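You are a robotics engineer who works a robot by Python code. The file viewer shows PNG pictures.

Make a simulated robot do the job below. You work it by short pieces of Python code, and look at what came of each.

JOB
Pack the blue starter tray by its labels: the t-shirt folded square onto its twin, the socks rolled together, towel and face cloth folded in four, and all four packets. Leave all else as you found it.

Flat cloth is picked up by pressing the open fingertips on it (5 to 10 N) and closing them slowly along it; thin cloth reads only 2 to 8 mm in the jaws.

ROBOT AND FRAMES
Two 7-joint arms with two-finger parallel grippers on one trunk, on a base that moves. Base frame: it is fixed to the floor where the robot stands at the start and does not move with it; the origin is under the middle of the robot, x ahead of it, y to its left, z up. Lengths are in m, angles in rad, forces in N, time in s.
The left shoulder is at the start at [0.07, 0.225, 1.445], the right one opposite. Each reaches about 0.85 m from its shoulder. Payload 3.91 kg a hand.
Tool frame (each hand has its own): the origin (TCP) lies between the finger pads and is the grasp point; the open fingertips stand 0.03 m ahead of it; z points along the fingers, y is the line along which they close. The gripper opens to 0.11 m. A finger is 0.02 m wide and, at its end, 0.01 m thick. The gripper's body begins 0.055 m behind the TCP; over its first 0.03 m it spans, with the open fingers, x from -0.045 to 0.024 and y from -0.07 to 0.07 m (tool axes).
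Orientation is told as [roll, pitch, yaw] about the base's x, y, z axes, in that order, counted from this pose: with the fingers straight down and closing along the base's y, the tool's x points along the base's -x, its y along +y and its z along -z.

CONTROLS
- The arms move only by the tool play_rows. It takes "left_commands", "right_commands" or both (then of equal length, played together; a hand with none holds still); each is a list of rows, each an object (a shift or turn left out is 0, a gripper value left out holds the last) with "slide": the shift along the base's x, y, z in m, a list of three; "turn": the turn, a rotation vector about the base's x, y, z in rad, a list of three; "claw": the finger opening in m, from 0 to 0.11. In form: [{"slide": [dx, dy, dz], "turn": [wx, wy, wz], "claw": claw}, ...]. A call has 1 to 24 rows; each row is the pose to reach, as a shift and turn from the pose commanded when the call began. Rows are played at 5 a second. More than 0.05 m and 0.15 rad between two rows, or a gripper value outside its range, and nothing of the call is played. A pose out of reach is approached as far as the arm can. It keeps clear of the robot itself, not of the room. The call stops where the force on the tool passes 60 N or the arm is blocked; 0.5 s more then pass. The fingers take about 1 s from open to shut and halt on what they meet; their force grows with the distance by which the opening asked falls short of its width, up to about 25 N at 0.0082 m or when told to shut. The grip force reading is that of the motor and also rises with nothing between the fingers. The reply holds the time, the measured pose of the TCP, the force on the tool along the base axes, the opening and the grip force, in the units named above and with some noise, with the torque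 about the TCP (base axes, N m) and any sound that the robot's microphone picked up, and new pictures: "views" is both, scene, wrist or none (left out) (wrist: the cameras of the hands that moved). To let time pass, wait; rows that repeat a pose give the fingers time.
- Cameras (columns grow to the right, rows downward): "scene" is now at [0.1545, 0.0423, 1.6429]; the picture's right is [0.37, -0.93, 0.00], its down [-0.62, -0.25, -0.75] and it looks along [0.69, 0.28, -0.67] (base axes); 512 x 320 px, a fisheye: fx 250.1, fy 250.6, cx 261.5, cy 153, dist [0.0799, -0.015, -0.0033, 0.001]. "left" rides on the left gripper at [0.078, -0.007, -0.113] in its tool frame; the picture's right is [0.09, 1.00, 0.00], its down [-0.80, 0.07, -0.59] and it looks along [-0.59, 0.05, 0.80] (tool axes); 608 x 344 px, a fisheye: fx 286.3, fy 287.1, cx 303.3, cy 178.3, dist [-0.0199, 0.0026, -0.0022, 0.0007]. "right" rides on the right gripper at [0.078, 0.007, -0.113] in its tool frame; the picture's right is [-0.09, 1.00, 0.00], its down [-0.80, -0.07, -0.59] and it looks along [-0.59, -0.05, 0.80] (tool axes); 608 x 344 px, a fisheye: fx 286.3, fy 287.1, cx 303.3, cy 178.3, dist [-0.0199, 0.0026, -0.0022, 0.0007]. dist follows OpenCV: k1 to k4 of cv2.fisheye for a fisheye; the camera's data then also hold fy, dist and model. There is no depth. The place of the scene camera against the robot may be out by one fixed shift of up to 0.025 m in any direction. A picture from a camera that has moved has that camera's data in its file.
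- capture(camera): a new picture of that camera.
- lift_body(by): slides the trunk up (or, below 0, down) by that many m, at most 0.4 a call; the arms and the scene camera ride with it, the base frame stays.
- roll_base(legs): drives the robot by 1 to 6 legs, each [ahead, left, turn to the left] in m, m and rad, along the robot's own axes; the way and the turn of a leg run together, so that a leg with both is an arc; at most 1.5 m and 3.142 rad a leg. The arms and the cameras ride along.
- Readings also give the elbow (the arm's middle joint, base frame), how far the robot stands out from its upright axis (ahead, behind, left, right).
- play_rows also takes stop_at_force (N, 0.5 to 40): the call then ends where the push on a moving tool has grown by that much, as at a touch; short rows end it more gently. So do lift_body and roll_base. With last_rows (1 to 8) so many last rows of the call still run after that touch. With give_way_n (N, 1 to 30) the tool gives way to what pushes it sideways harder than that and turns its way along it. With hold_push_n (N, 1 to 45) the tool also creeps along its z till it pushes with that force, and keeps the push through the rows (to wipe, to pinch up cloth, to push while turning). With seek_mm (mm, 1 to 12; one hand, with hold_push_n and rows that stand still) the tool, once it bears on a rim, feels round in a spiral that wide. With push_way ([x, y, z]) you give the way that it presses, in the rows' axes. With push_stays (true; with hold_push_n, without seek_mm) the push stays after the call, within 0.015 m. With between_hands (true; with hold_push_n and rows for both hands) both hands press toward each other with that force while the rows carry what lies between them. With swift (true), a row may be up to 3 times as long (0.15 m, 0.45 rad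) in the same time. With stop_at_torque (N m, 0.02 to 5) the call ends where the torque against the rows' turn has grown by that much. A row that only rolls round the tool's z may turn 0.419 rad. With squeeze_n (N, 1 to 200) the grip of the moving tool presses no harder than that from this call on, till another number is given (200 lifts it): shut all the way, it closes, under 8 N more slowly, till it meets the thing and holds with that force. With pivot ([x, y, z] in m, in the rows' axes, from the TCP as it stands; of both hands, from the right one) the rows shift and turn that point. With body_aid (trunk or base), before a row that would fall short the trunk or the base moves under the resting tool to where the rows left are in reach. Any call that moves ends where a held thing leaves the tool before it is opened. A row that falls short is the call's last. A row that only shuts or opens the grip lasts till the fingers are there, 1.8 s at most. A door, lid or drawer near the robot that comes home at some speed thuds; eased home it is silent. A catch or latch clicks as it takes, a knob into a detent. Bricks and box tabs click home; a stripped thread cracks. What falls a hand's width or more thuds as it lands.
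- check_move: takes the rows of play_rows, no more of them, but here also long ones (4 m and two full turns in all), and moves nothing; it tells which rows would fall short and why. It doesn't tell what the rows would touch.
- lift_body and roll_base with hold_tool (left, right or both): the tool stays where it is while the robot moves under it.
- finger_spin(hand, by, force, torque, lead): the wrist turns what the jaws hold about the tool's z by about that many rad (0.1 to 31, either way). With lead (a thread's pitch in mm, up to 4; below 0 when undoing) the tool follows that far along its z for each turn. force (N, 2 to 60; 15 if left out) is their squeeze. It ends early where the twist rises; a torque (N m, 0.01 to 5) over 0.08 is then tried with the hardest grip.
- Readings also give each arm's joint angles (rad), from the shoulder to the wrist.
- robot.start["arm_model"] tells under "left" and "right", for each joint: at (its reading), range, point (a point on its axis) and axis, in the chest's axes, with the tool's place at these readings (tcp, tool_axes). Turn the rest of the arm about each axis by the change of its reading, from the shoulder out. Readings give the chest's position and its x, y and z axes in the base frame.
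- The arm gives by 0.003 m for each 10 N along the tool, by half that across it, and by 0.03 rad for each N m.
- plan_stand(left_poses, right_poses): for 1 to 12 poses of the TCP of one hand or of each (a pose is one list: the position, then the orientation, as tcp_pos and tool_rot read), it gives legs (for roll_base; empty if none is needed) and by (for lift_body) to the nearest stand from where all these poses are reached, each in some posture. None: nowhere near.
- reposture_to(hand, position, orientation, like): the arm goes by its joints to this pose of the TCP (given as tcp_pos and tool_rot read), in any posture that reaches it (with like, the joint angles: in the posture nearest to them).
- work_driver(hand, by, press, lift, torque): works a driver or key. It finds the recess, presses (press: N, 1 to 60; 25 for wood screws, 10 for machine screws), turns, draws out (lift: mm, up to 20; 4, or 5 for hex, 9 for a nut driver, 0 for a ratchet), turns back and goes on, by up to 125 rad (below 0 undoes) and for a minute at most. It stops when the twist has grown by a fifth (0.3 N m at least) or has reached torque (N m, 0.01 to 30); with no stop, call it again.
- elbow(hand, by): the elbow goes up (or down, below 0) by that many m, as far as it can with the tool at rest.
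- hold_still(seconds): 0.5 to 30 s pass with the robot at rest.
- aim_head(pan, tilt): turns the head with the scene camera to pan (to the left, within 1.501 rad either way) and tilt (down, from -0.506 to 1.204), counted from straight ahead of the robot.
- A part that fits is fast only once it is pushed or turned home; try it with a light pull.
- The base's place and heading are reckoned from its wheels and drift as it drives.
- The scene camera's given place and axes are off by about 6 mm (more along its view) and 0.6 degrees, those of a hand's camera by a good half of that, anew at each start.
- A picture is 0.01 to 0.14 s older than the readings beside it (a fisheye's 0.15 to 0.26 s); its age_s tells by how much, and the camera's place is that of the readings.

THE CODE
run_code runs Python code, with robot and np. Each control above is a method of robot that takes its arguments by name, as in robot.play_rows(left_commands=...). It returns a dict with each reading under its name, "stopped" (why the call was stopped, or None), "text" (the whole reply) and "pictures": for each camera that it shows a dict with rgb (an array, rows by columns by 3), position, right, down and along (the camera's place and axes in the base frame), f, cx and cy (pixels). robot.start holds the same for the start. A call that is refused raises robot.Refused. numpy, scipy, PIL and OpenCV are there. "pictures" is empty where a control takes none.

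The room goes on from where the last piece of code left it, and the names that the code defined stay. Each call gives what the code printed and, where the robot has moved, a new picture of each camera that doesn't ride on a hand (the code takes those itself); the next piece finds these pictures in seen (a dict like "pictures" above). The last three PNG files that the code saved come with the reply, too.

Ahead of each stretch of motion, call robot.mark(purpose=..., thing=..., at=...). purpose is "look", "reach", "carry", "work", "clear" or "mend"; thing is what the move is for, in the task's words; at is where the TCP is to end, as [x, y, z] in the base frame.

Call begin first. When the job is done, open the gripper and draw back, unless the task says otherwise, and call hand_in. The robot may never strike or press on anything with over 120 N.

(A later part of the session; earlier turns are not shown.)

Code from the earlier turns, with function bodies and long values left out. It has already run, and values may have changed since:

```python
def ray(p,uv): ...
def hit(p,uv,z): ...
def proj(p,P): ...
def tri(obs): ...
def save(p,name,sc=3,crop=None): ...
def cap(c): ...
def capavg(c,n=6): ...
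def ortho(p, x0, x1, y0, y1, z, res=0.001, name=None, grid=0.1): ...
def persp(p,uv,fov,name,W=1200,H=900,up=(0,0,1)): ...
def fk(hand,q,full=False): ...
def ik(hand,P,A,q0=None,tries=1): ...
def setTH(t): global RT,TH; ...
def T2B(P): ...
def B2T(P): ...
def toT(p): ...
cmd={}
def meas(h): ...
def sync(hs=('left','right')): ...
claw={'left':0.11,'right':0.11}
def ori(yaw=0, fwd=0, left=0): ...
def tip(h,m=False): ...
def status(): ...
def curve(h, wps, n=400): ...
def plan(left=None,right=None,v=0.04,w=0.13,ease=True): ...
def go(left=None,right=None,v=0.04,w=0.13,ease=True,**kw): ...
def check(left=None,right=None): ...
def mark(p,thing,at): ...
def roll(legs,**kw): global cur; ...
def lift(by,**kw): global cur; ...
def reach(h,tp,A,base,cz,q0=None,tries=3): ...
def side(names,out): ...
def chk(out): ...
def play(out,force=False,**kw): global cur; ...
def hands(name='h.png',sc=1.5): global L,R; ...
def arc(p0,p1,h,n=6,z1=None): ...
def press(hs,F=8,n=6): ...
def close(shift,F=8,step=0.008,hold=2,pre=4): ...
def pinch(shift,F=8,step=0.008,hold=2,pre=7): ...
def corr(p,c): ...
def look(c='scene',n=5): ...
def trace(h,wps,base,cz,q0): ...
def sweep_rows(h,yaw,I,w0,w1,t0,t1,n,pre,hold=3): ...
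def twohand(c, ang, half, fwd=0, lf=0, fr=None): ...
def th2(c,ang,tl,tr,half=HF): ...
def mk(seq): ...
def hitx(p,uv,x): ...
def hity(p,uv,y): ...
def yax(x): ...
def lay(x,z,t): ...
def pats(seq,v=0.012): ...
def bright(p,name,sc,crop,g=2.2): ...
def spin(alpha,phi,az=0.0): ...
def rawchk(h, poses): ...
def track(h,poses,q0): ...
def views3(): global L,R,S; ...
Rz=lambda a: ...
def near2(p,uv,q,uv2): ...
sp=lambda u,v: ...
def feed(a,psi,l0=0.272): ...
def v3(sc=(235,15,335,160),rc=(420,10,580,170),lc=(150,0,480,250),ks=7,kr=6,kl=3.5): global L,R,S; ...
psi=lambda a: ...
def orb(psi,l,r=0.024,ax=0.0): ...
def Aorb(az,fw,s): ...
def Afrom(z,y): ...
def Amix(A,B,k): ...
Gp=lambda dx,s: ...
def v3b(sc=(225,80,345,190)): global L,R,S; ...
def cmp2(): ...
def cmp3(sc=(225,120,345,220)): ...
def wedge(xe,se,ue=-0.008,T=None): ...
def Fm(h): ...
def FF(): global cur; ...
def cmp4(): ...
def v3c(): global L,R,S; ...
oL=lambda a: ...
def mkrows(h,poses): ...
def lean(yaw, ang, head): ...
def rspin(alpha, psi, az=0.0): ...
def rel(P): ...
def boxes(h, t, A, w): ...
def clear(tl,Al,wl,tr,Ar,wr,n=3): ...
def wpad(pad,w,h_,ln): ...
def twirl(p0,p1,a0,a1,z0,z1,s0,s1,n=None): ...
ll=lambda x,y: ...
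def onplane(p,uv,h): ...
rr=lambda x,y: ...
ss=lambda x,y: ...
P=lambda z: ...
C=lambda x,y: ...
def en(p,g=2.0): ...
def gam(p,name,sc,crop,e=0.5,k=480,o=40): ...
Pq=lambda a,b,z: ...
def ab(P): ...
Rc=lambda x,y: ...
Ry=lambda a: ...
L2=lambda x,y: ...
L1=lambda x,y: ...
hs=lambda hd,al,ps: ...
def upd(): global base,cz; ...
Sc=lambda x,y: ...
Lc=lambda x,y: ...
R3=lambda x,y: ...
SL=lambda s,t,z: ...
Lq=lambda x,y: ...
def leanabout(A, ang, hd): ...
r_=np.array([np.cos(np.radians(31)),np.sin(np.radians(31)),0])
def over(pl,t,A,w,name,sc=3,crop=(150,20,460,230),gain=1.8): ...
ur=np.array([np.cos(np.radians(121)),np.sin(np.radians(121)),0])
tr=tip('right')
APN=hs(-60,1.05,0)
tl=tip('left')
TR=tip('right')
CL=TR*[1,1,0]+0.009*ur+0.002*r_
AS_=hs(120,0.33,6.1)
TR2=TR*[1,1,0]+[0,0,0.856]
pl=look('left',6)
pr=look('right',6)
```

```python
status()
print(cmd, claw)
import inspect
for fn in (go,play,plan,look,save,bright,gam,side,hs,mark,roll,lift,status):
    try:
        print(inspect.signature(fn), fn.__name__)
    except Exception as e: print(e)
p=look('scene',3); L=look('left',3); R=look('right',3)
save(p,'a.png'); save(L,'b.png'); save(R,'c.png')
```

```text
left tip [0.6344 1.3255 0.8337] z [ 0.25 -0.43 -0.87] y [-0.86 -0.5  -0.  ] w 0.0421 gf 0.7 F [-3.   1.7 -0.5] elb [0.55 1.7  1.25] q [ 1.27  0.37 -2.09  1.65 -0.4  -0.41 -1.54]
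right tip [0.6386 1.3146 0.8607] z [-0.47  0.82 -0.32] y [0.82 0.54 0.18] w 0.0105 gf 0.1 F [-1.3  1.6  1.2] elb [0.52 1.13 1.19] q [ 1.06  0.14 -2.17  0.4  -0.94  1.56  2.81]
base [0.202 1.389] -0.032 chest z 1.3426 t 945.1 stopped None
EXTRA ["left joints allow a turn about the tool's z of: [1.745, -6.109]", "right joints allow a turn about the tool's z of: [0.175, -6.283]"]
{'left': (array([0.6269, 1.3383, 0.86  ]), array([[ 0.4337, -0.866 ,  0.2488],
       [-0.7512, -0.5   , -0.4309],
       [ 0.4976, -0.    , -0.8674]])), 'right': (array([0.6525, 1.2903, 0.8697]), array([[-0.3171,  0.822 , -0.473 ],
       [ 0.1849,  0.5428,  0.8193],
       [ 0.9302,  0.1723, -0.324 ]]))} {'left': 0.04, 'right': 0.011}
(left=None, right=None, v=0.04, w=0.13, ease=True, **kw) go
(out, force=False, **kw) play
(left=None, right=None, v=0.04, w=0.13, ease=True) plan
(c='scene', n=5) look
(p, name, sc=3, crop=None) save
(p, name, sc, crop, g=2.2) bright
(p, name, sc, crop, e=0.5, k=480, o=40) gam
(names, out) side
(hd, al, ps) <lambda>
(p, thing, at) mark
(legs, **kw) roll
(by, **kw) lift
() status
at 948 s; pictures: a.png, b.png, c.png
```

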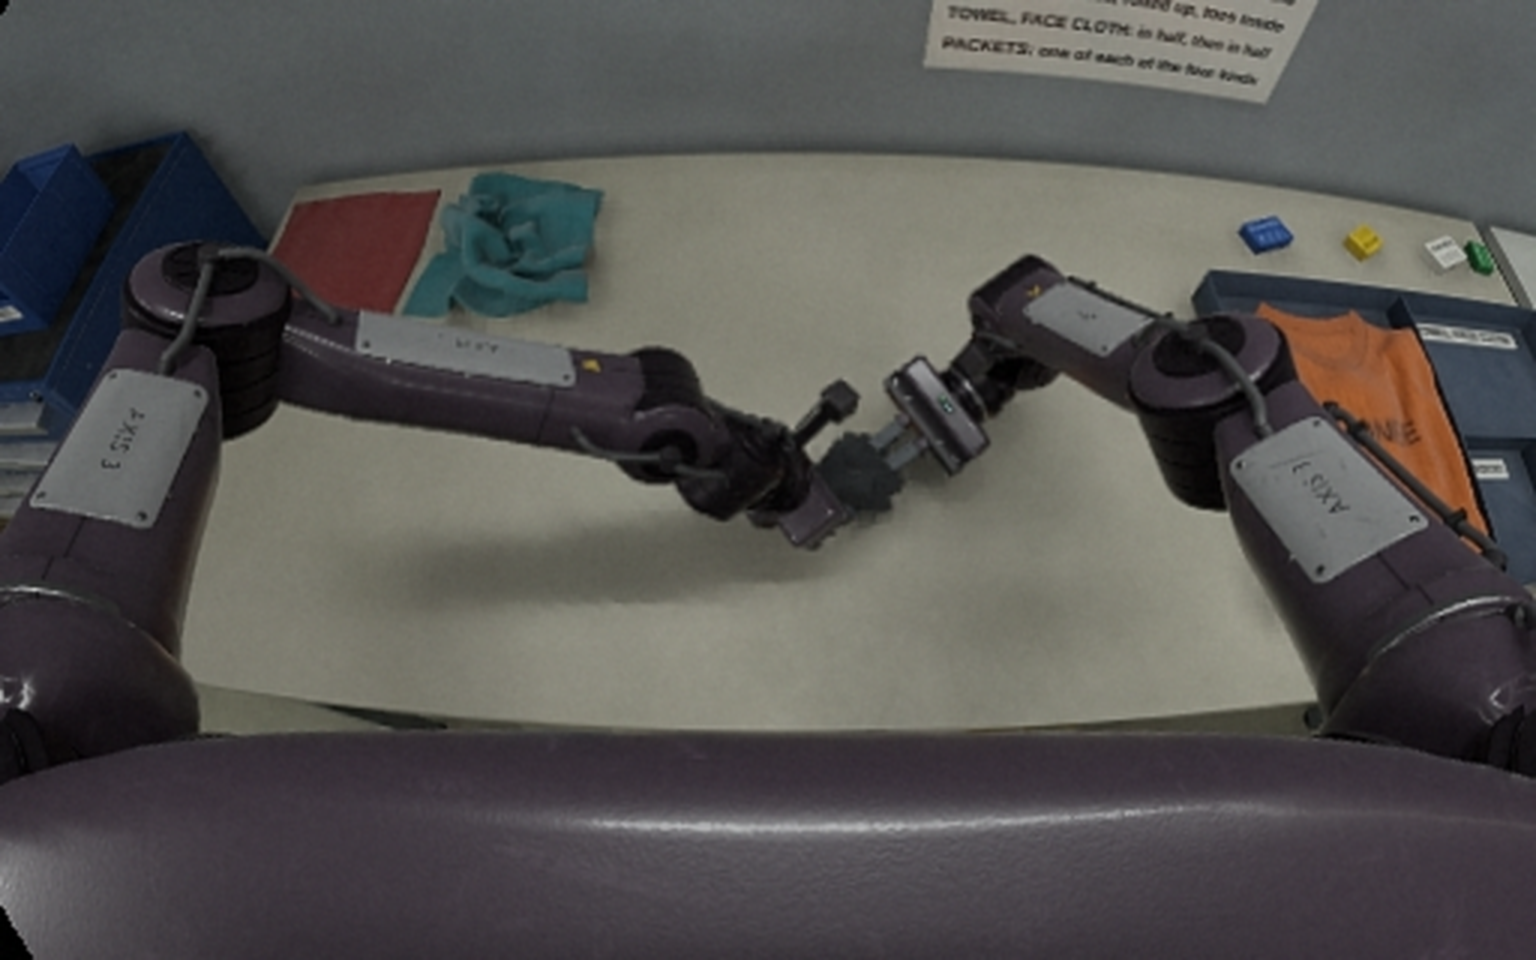

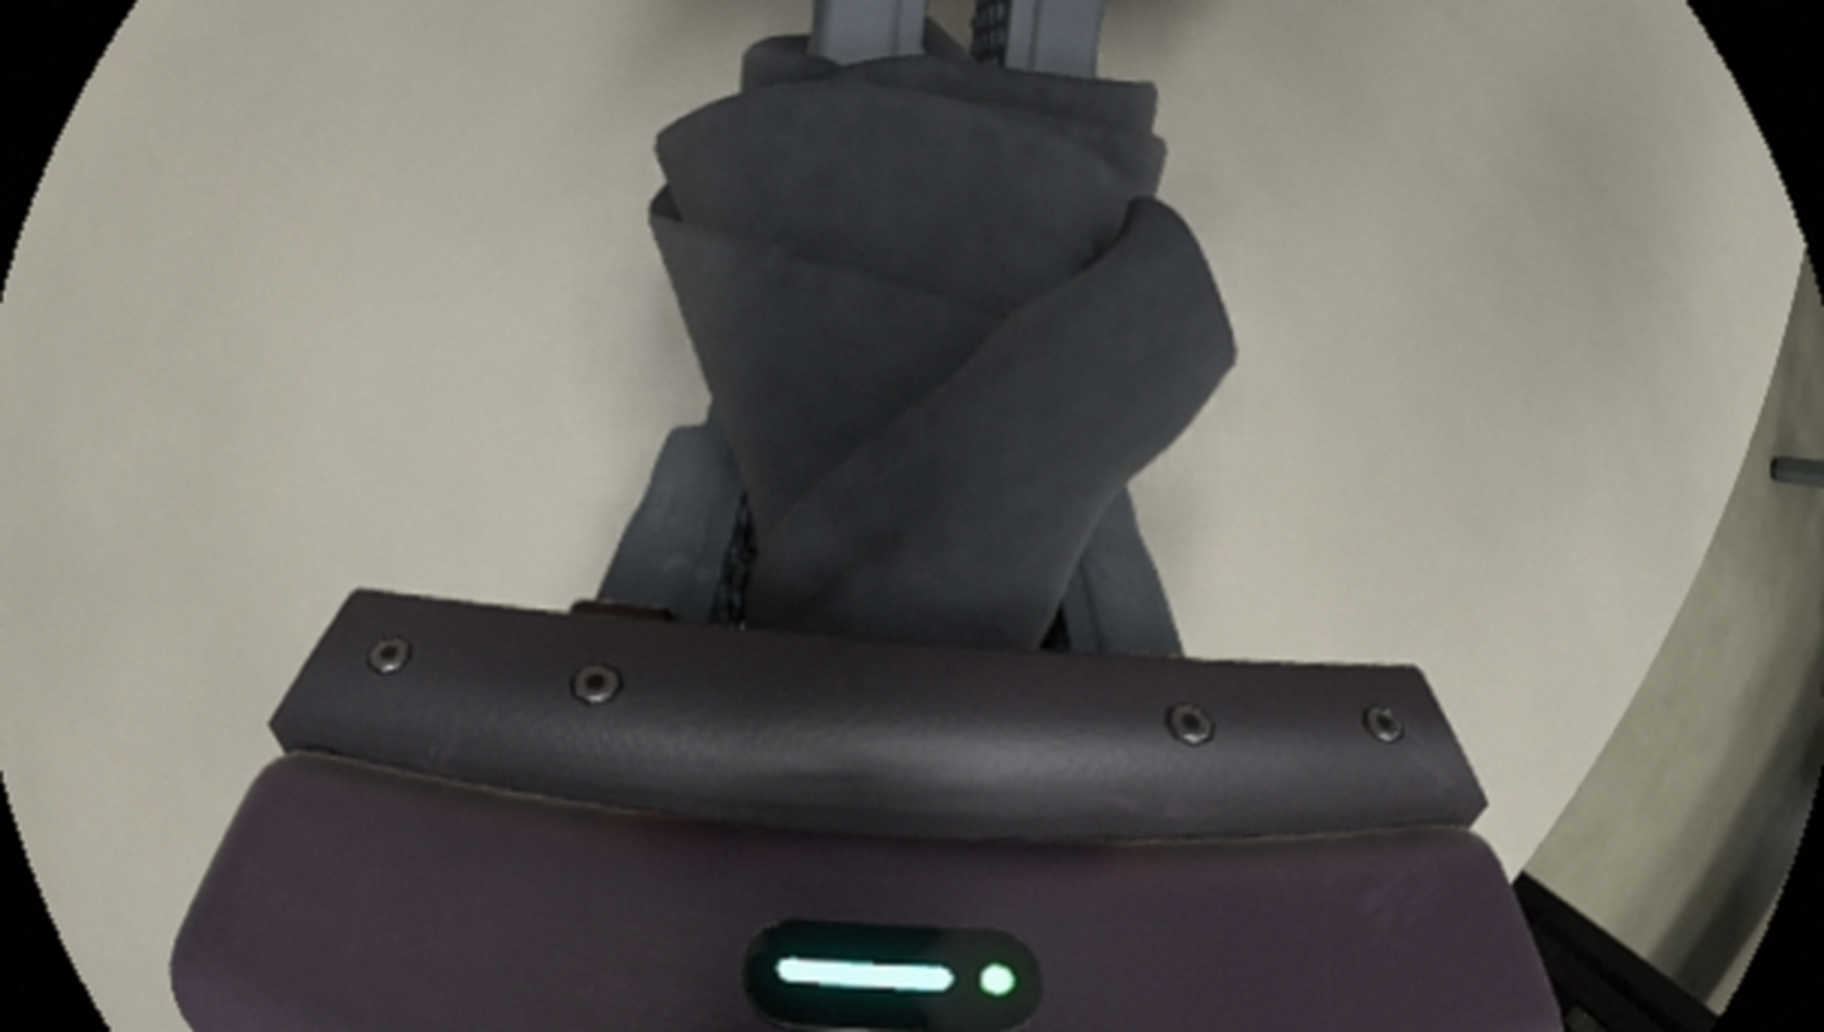

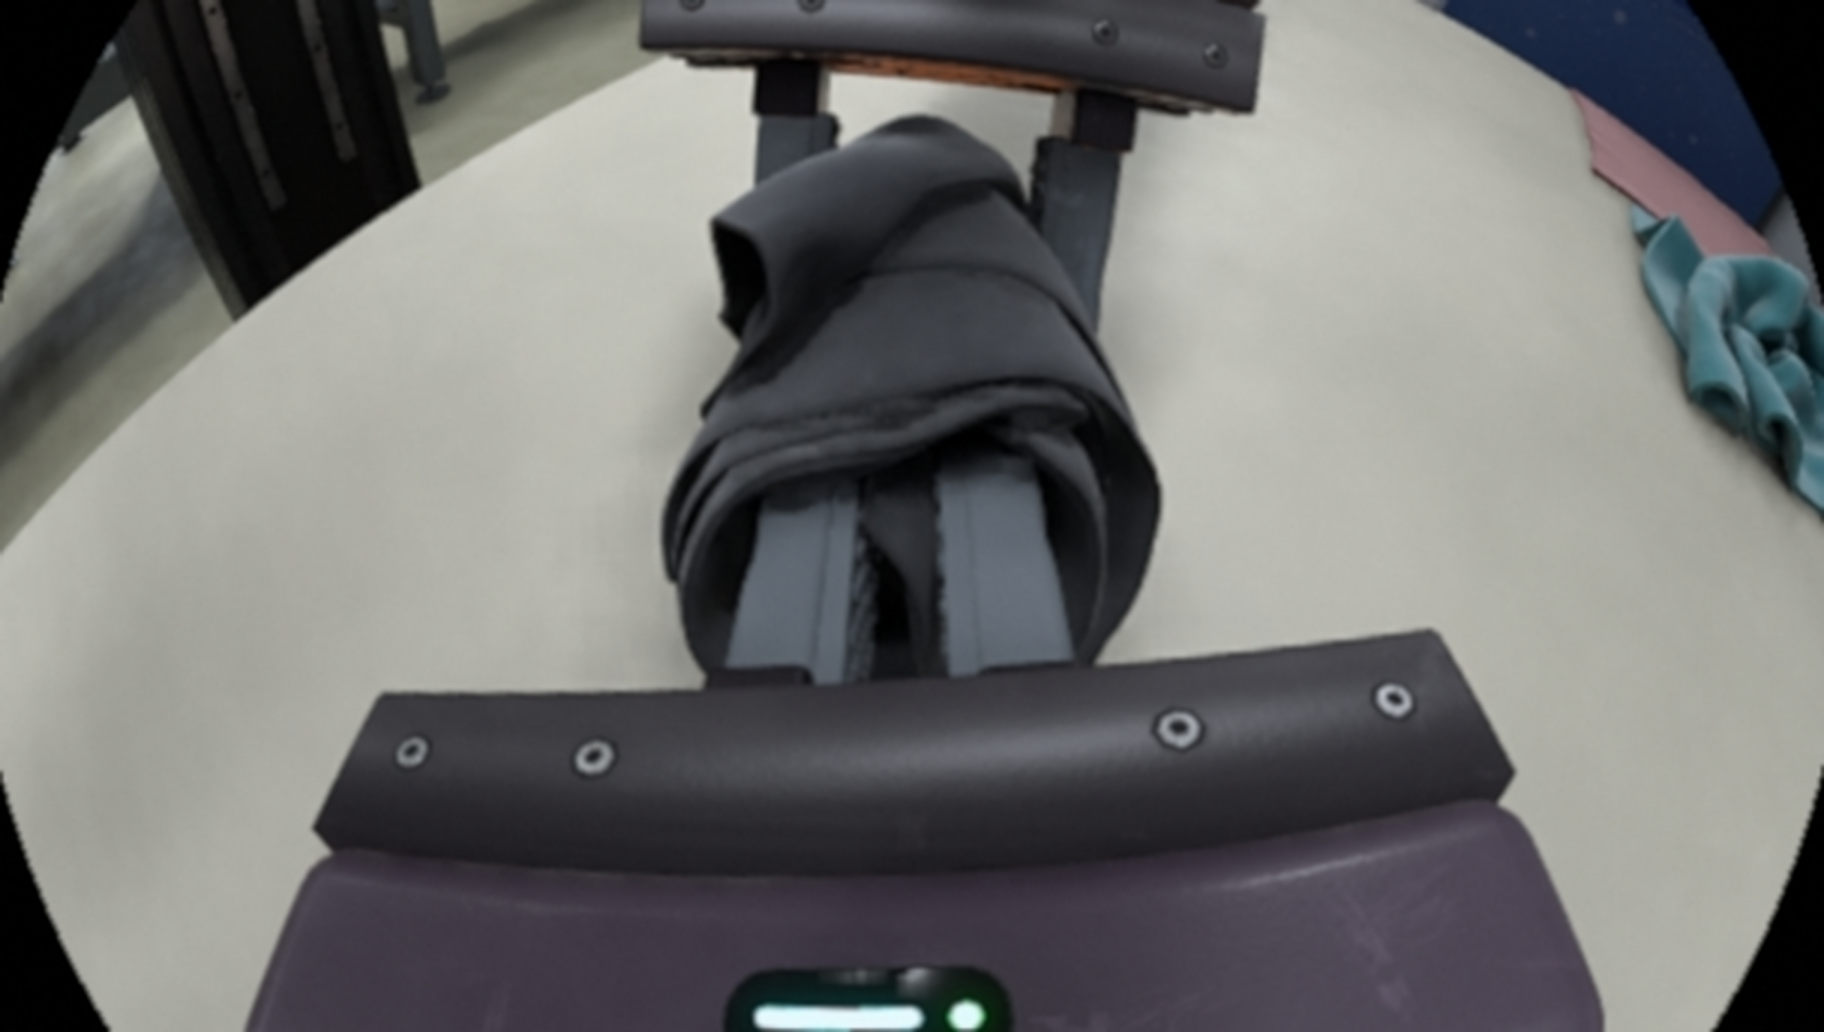

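```python
print(clear(tip('left'),APN,0.012,tip('right'),cmd['right'][1],0.011,6))
mark('reach','rolled socks',tip('left'))
play({'left':[(cmd['left'][0],APN,0.009)]},force=True,squeeze_n=20)
status()
L=look('left',3); R=look('right',3)
save(L,'b.png',2); save(R,'c.png',2)
```

```text
[(0.01, 'Lf1', 'Rf2'), (0.011, 'Lf2', 'Rf1'), (0.015, 'Lf1', 'Rf1'), (0.015, 'Lf2', 'Rf2'), (0.056, 'Lbody', 'Rf1'), (0.059, 'Lbody', 'Rf2')]
left tip [0.6346 1.3262 0.833 ] z [ 0.25 -0.43 -0.87] y [-0.87 -0.5  -0.  ] w 0.0199 gf 16.5 F [-3.4  3.3  0.2] elb [0.55 1.7  1.25] q [ 1.27  0.37 -2.09  1.65 -0.4  -0.4  -1.54]
right tip [0.6391 1.3142 0.8617] z [-0.47  0.82 -0.32] y [0.82 0.54 0.18] w 0.0101 gf 0.0 F [ 0.5 -0.7  1.7] elb [0.52 1.13 1.19] q [ 1.06  0.15 -2.16  0.41 -0.94  1.56  2.81]
base [0.202 1.389] -0.032 chest z 1.3426 t 950.0 stopped None
EXTRA ["left joints allow a turn about the tool's z of: [1.745, -6.109]"]
at 951 s; pictures: scene, b.png, c.png
```

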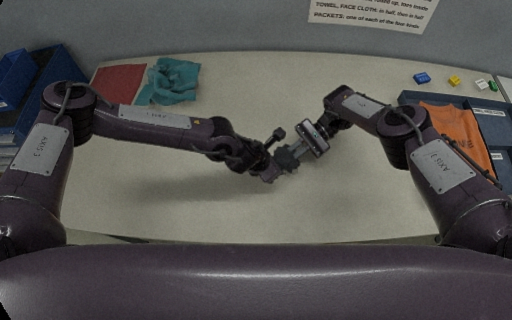

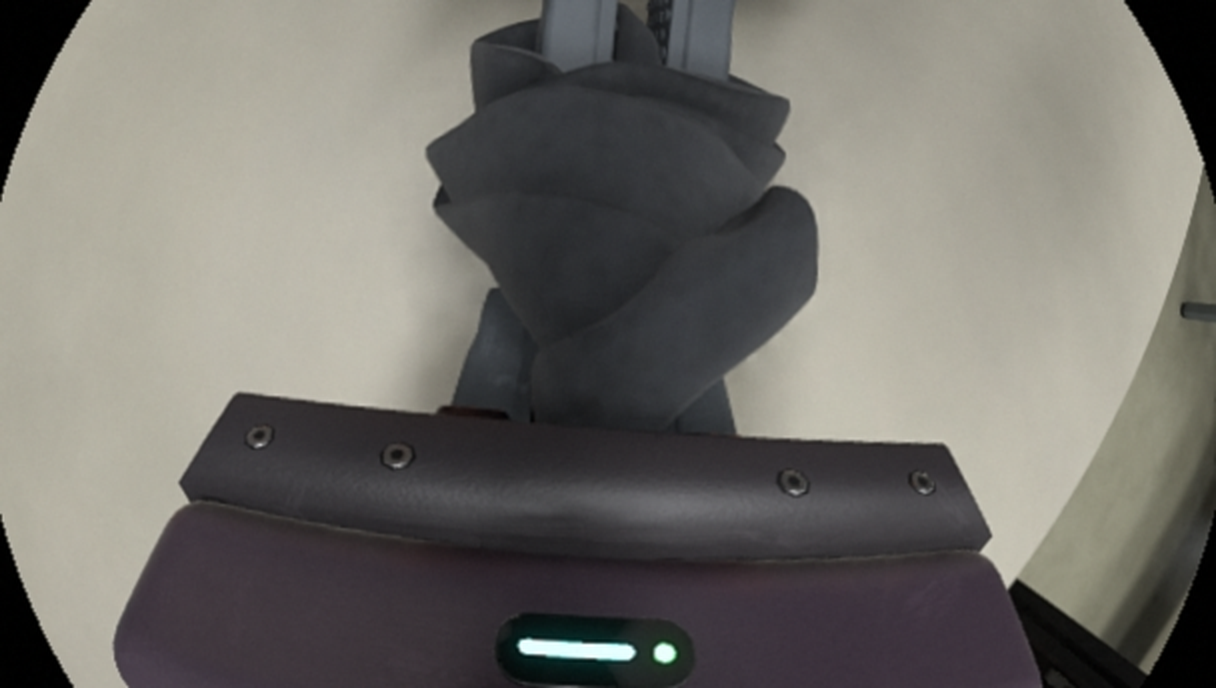

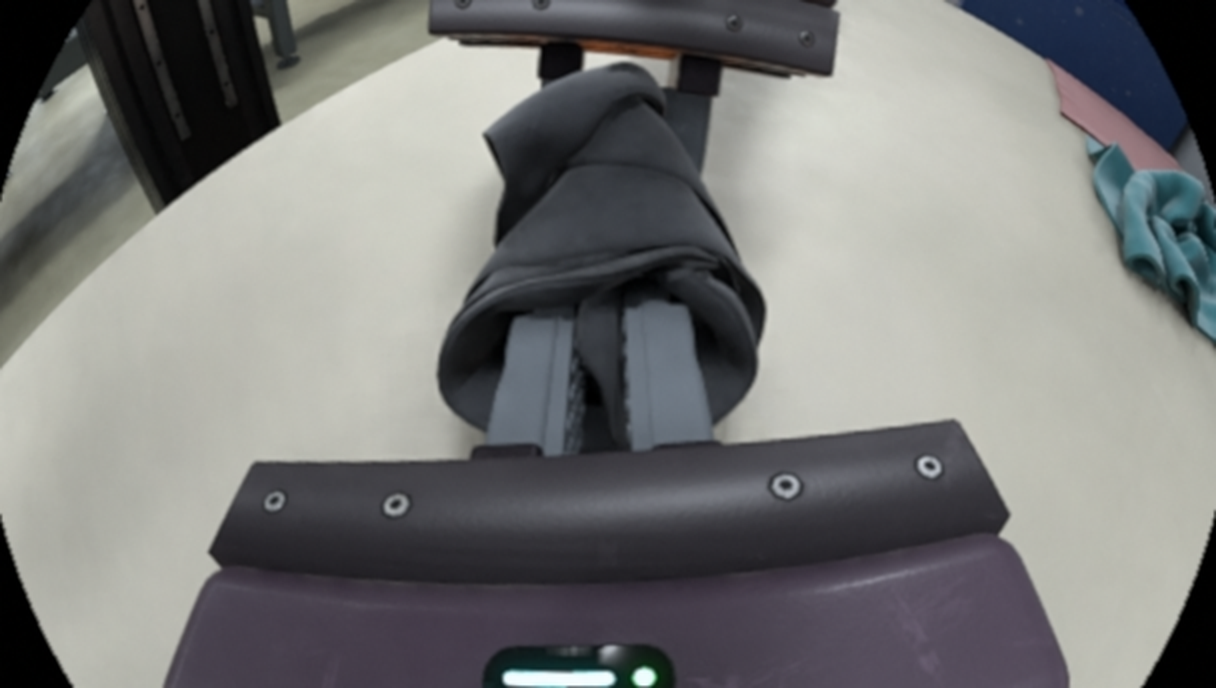

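```python
AR=cmd['right'][1]
t0=cmd['right'][0]+0.03*AR[:,2]
t1=t0-0.03*AR[:,2]
mark('clear','rolled socks',t0-0.09*AR[:,2])
go(right=[(t1,AR,None)],v=0.012)
status()
L=look('left',3); R=look('right',3)
save(L,'b.png',2); save(R,'c.png',2)
```

```text
left tip [0.6352 1.3251 0.8334] z [ 0.25 -0.43 -0.87] y [-0.87 -0.5  -0.  ] w 0.0179 gf 15.5 F [-0.2  1.7 -0.1] elb [0.55 1.7  1.25] q [ 1.27  0.37 -2.09  1.65 -0.41 -0.4  -1.54]
right tip [0.652  1.2903 0.8708] z [-0.47  0.82 -0.32] y [0.82 0.54 0.18] w 0.0105 gf 0.0 F [-1.8  2.2  2. ] elb [0.52 1.12 1.19] q [ 1.08  0.16 -2.24  0.38 -0.86  1.64  2.88]
base [0.202 1.389] -0.032 chest z 1.3426 t 951.9 stopped None
EXTRA ["right joints allow a turn about the tool's z of: [0.0, -6.283]"]
at 952 s; pictures: scene, b.png, c.png
```

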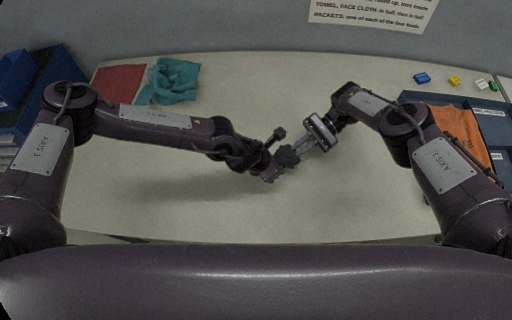

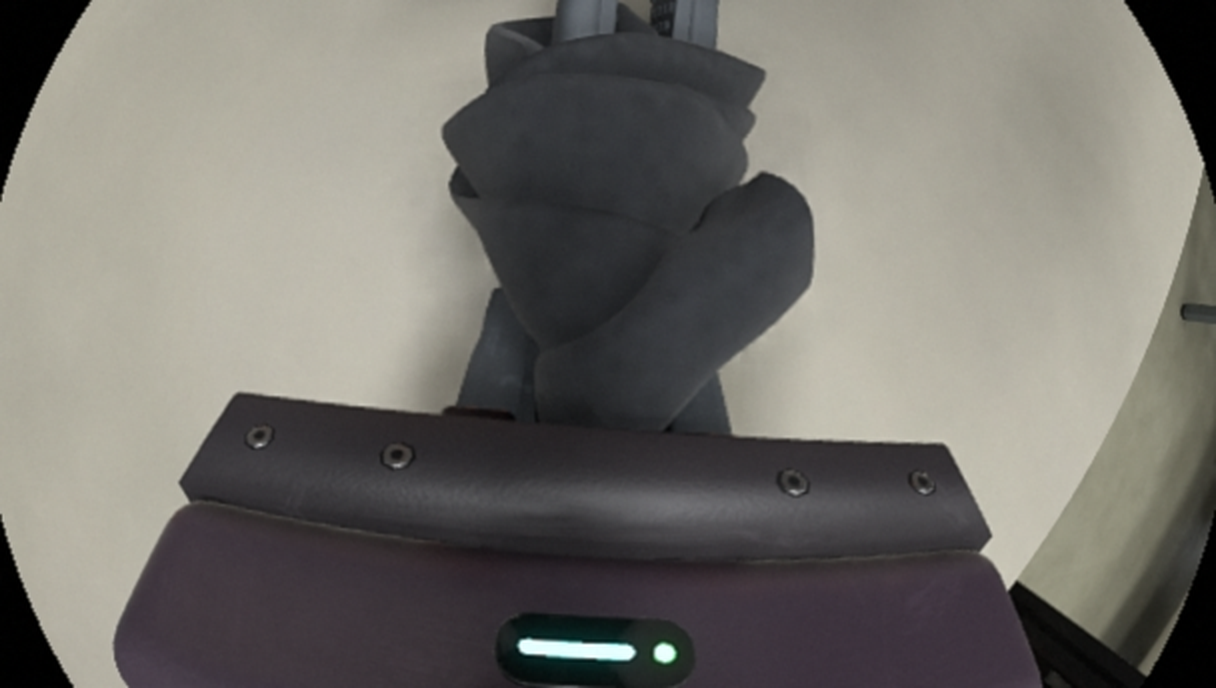

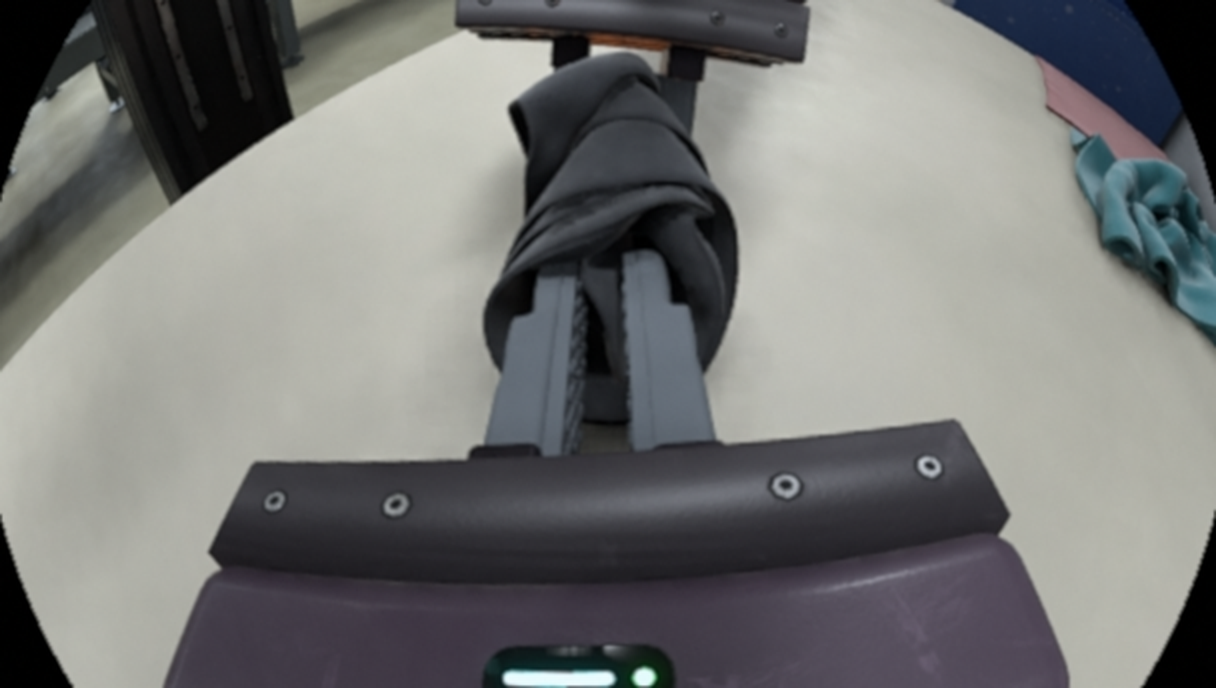

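```python
t2=t0-0.055*AR[:,2]; t3=t0-0.085*AR[:,2]
pl=plan(right=[(t2,hs(120,0.33,6.03),None),(t3,hs(120,0.33,5.85),None)],v=0.014)
print(chk(pl))
play(pl)
status()
L=look('left',3); R=look('right',3)
save(L,'b.png',2); gam(R,'c.png',4,(200,0,420,230))
```

```text
right hand would fall short: row 3, 4, 5 (row 3: the arm would meet the robot's body; short by 0.012 m and 0.052 rad; another posture of the arm reaches the last pose; with body_aid the robot looks for a place from which the rows are in reach)
Traceback (most recent call last):
  File "code312", line 4, in <module>
    play(pl)
    ~~~~^^^^
  File "code15", line 14, in play
    if 'every row is in reach' not in t: raise RuntimeError(t)
                                         ^^^^^^^^^^^^^^^^^^^^^
RuntimeError: right hand would fall short: row 3, 4, 5 (row 3: the arm would meet the robot's body; short by 0.012 m and 0.052 rad; another posture of the arm reaches the last pose; with body_aid the robot looks for a place from which the rows are in reach)
at 952 s; pictures: scene
```

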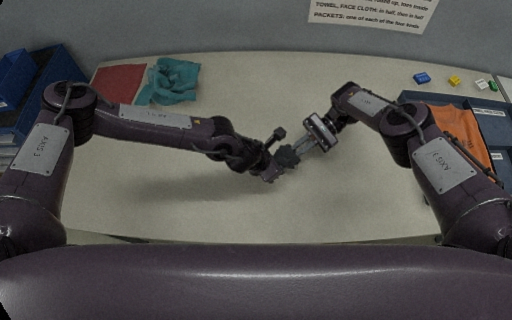

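```python
tl=cmd['left'][0]+0.03*APN[:,2]
u=np.array([np.cos(np.radians(120)),np.sin(np.radians(120)),0])
mark('carry','rolled socks',tl+0.05*u)
go(left=[(tl+0.025*u+[0,0,0.001],APN,None),(tl+0.05*u+[0,0,0.006],APN,None)],v=0.014)
status()
L=look('left',3); R=look('right',3)
save(L,'b.png',2); gam(R,'c.png',4,(200,0,420,230))
```

```text
left tip [0.6099 1.3687 0.8403] z [ 0.25 -0.43 -0.87] y [-0.87 -0.5  -0.  ] w 0.0179 gf 15.8 F [-0.1  0.5 -0.5] elb [0.54 1.74 1.26] q [ 1.3   0.52 -2.14  1.81 -0.35 -0.45 -1.6 ]
right tip [0.6518 1.2908 0.8709] z [-0.47  0.82 -0.32] y [0.82 0.54 0.18] w 0.0105 gf 0.1 F [-1.8  2.2  1.9] elb [0.52 1.12 1.19] q [ 1.08  0.16 -2.24  0.38 -0.86  1.64  2.88]
base [0.202 1.389] -0.032 chest z 1.3426 t 953.3 stopped None
EXTRA ["left joints allow a turn about the tool's z of: [1.745, -6.283]"]
at 954 s; pictures: scene, b.png, c.png
```

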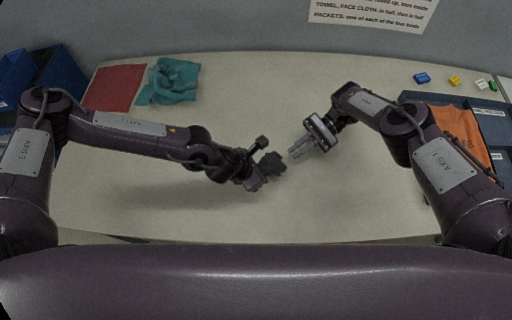

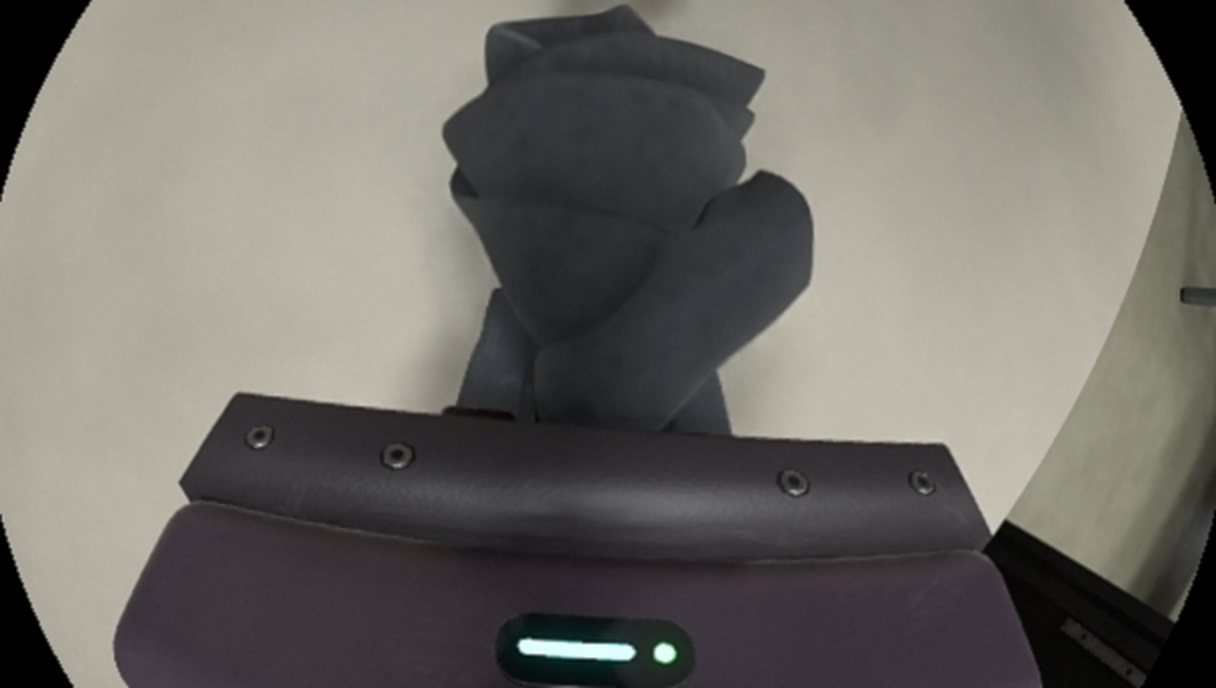

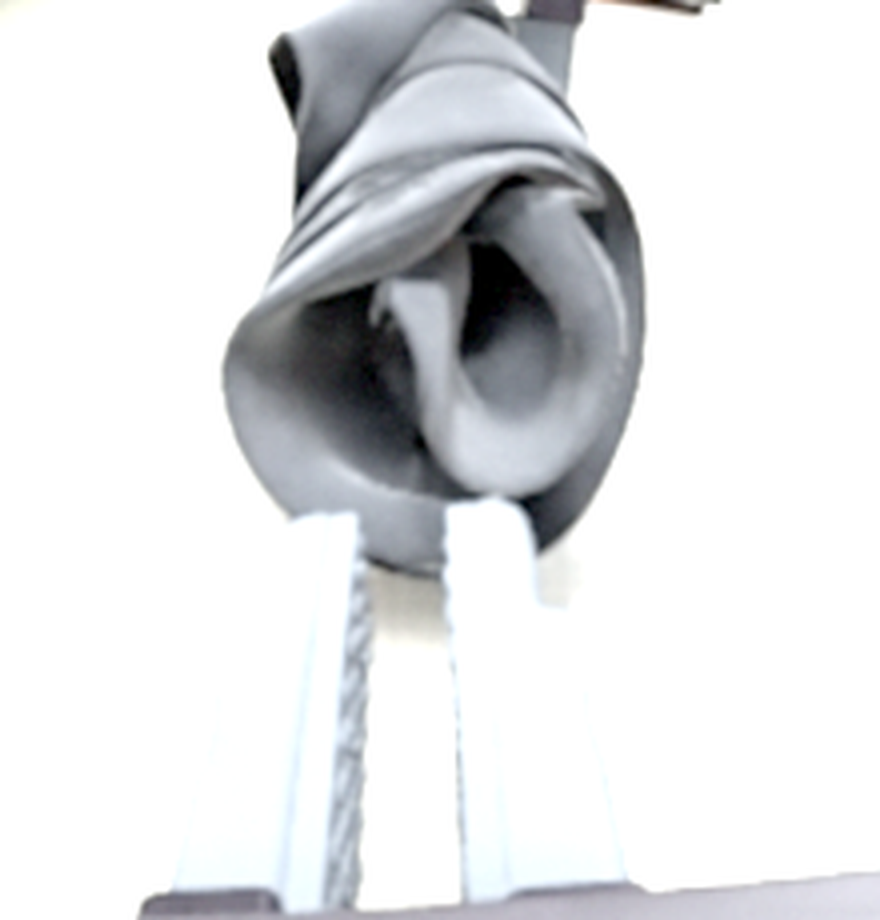

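```python
tl=cmd['left'][0]+0.03*APN[:,2]
tr=cmd['right'][0]+0.03*cmd['right'][1][:,2]
pl=plan(left=[(tl+[0,0,0.05],APN,None),(np.array([0.60,1.37,0.95]),hs(-68,1.05,0),None),(np.array([0.59,1.37,1.0]),hs(-75,1.08,0),None)],
        right=[(tr+[0,0,0.02],hs(118,0.42,5.7),None),(np.array([0.645,1.24,0.94]),hs(105,0.7,4.7),0.02),(np.array([0.63,1.17,1.0]),hs(90,1.1,3.7),0.03)],v=0.04,w=0.145)
print(chk(pl), len(pl['left']))
for h in ('left','right'):
    pass
```

```text
every row is in reach 17
at 954 s; pictures: scene
```

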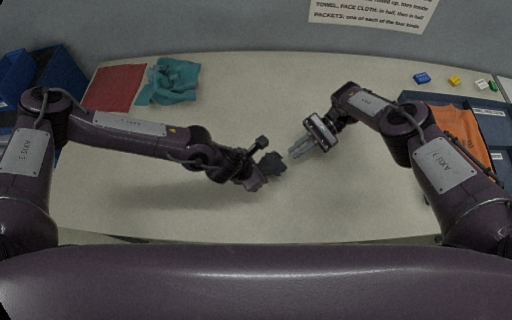

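```python
mark('carry','rolled socks',np.array([0.59,1.37,1.0]))
play(pl)
status()
L=look('left',3); R=look('right',3)
save(L,'b.png',2); save(R,'c.png',2)
```

```text
left tip [0.5911 1.3699 0.9996] z [ 0.13 -0.46 -0.88] y [-0.97 -0.26 -0.  ] w 0.0179 gf 15.2 F [-0.3  1.6  0.5] elb [0.53 1.77 1.36] q [ 1.67  0.66 -1.99  2.14 -0.73 -0.2  -1.48]
right tip [0.63   1.1706 1.0003] z [-0.    0.46 -0.89] y [-0.85  0.46  0.24] w 0.0308 gf 0.0 F [-2.2 -0.3  1.1] elb [0.39 0.89 1.35] q [ 1.66  1.16 -1.93  1.9  -0.98  0.3   1.28]
base [0.202 1.389] -0.032 chest z 1.3434 t 958.8 stopped None
EXTRA ["left joints allow a turn about the tool's z of: [1.745, -4.712]", "right joints allow a turn about the tool's z of: [1.745, -4.363]"]
at 959 s; pictures: scene, b.png, c.png
```

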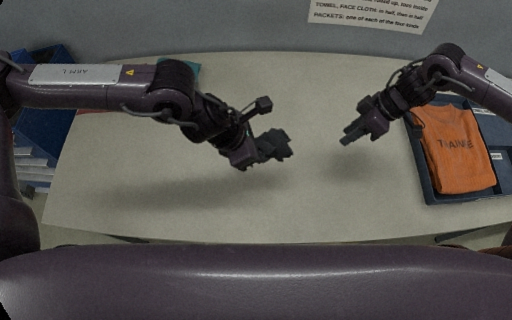

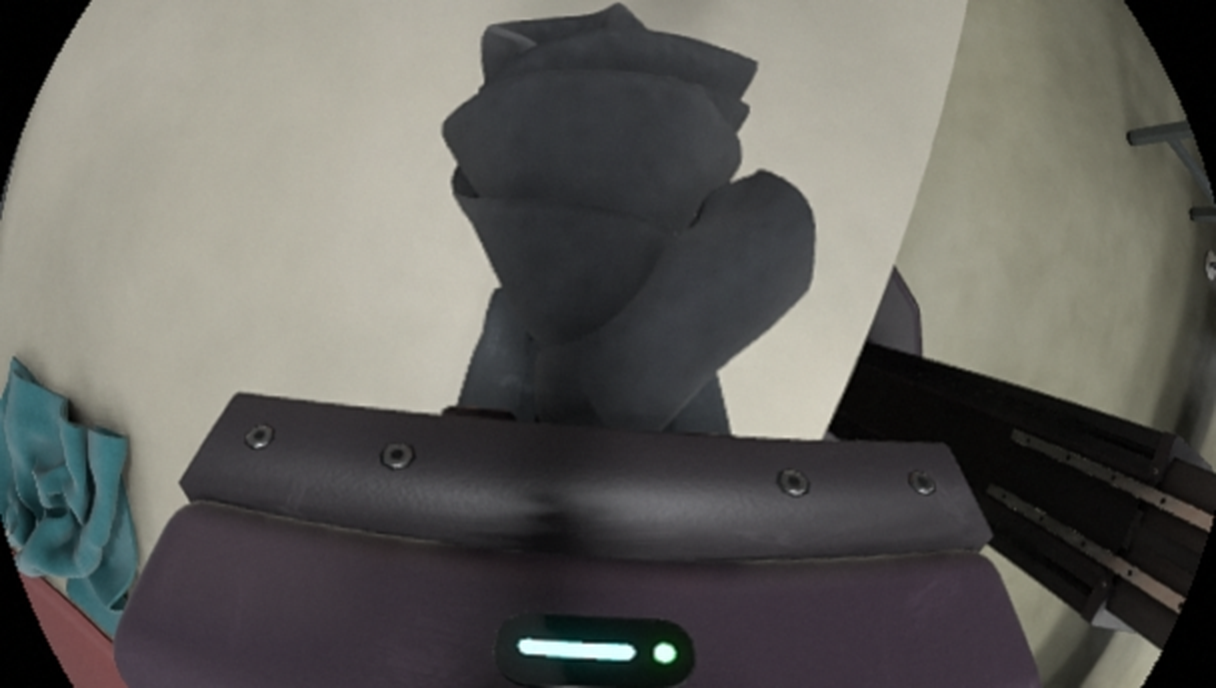

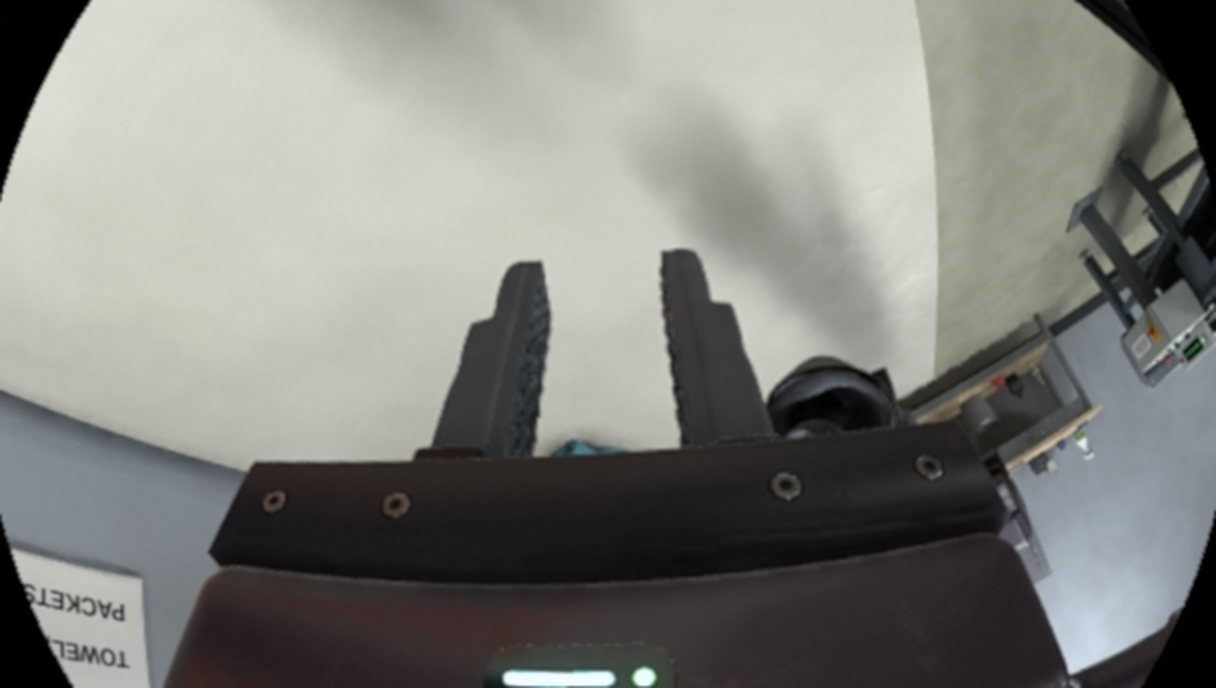

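```python
mark('carry','rolled socks',np.array([0.555,0.575,1.0]))
roll([[-0.023,-0.80,0.032]])
upd(); status()
p=look('scene',5); L=look('left',3)
ortho(p,0.40,1.15,0.1,0.95,0.875,0.001,'a.png',0.05)
save(L,'b.png',2); save(p,'c.png',3)
```

```text
left tip [0.5607 0.5809 0.9997] z [ 0.14 -0.45 -0.88] y [-0.96 -0.29 -0.  ] w 0.0179 gf 15.6 F [-0.7  0.9 -0.6] elb [0.49 0.98 1.36] q [ 1.67  0.66 -1.99  2.14 -0.73 -0.2  -1.48]
right tip [0.6059 0.3831 1.001 ] z [-0.02  0.45 -0.89] y [-0.87  0.44  0.24] w 0.0308 gf 0.1 F [-1.6 -0.2  1.3] elb [0.37 0.1  1.35] q [ 1.66  1.16 -1.93  1.9  -0.99  0.3   1.28]
base [0.169 0.589] -0.004 chest z 1.3434 t 963.7 stopped None
at 964 s; pictures: scene, a.png, b.png, c.png
```

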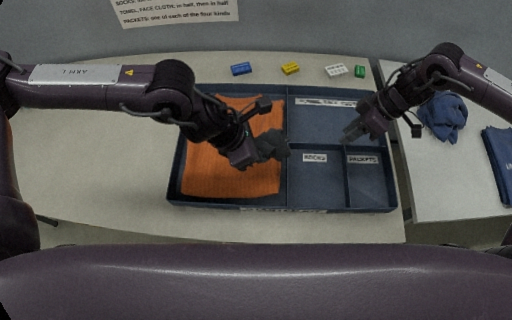

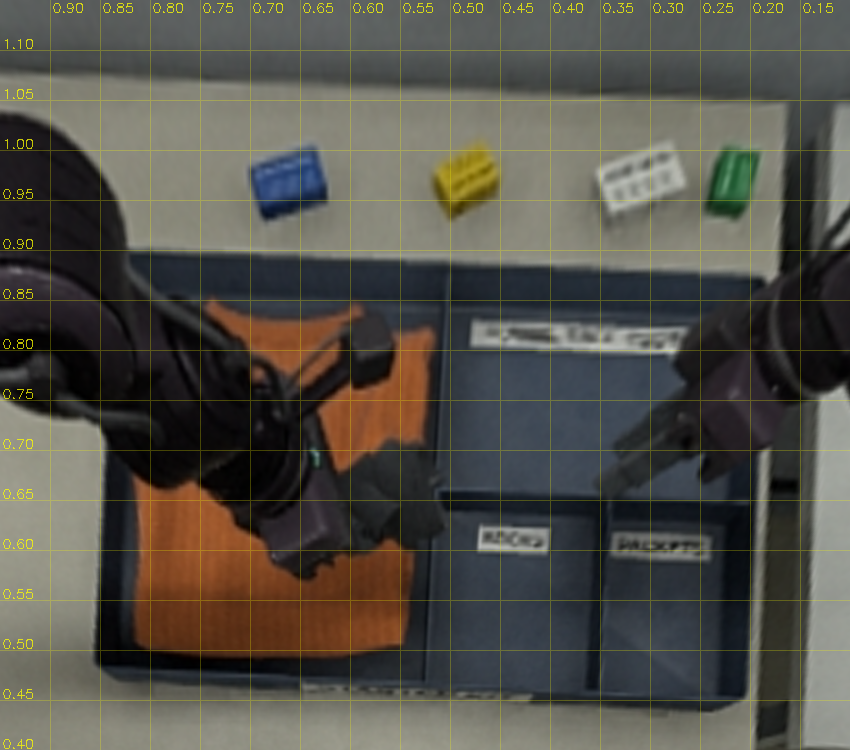

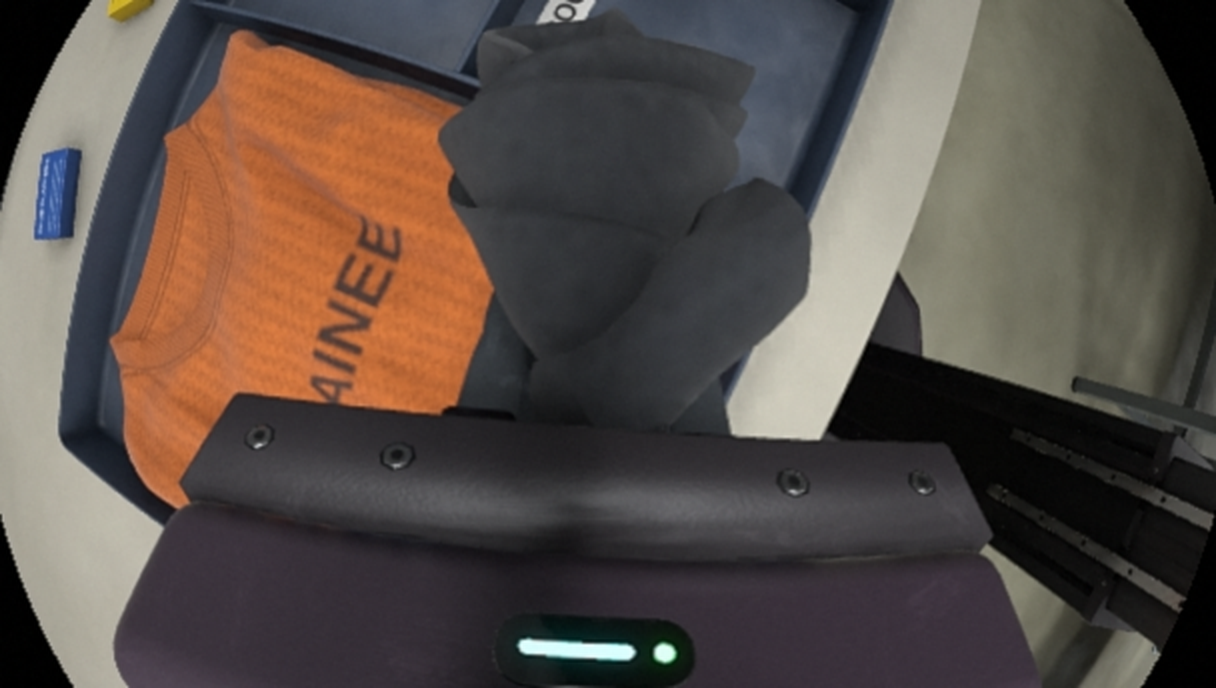

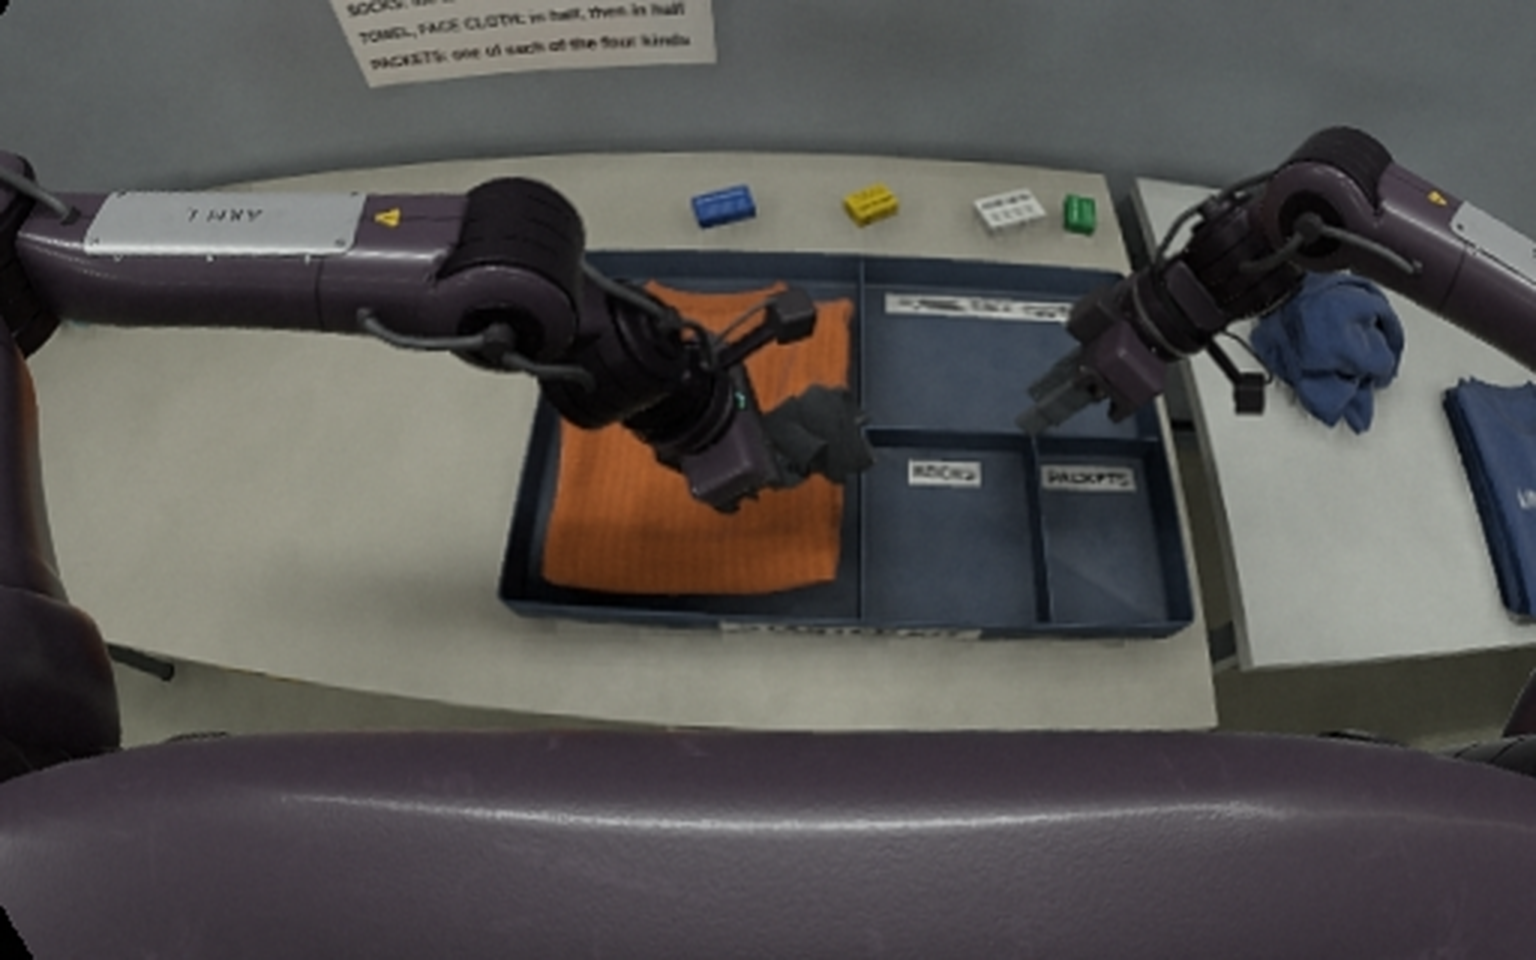

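```python
R=look('right',3)
ortho(R,0.40,0.75,0.15,0.65,0.875,0.0006,'a.png',0.05)
ortho(L,0.40,0.75,0.15,0.65,0.875,0.0006,'b.png',0.05)
ortho(p,0.40,0.75,0.15,0.65,0.875,0.0006,'c.png',0.05)
```

```text
at 964 s; pictures: a.png, b.png, c.png
```

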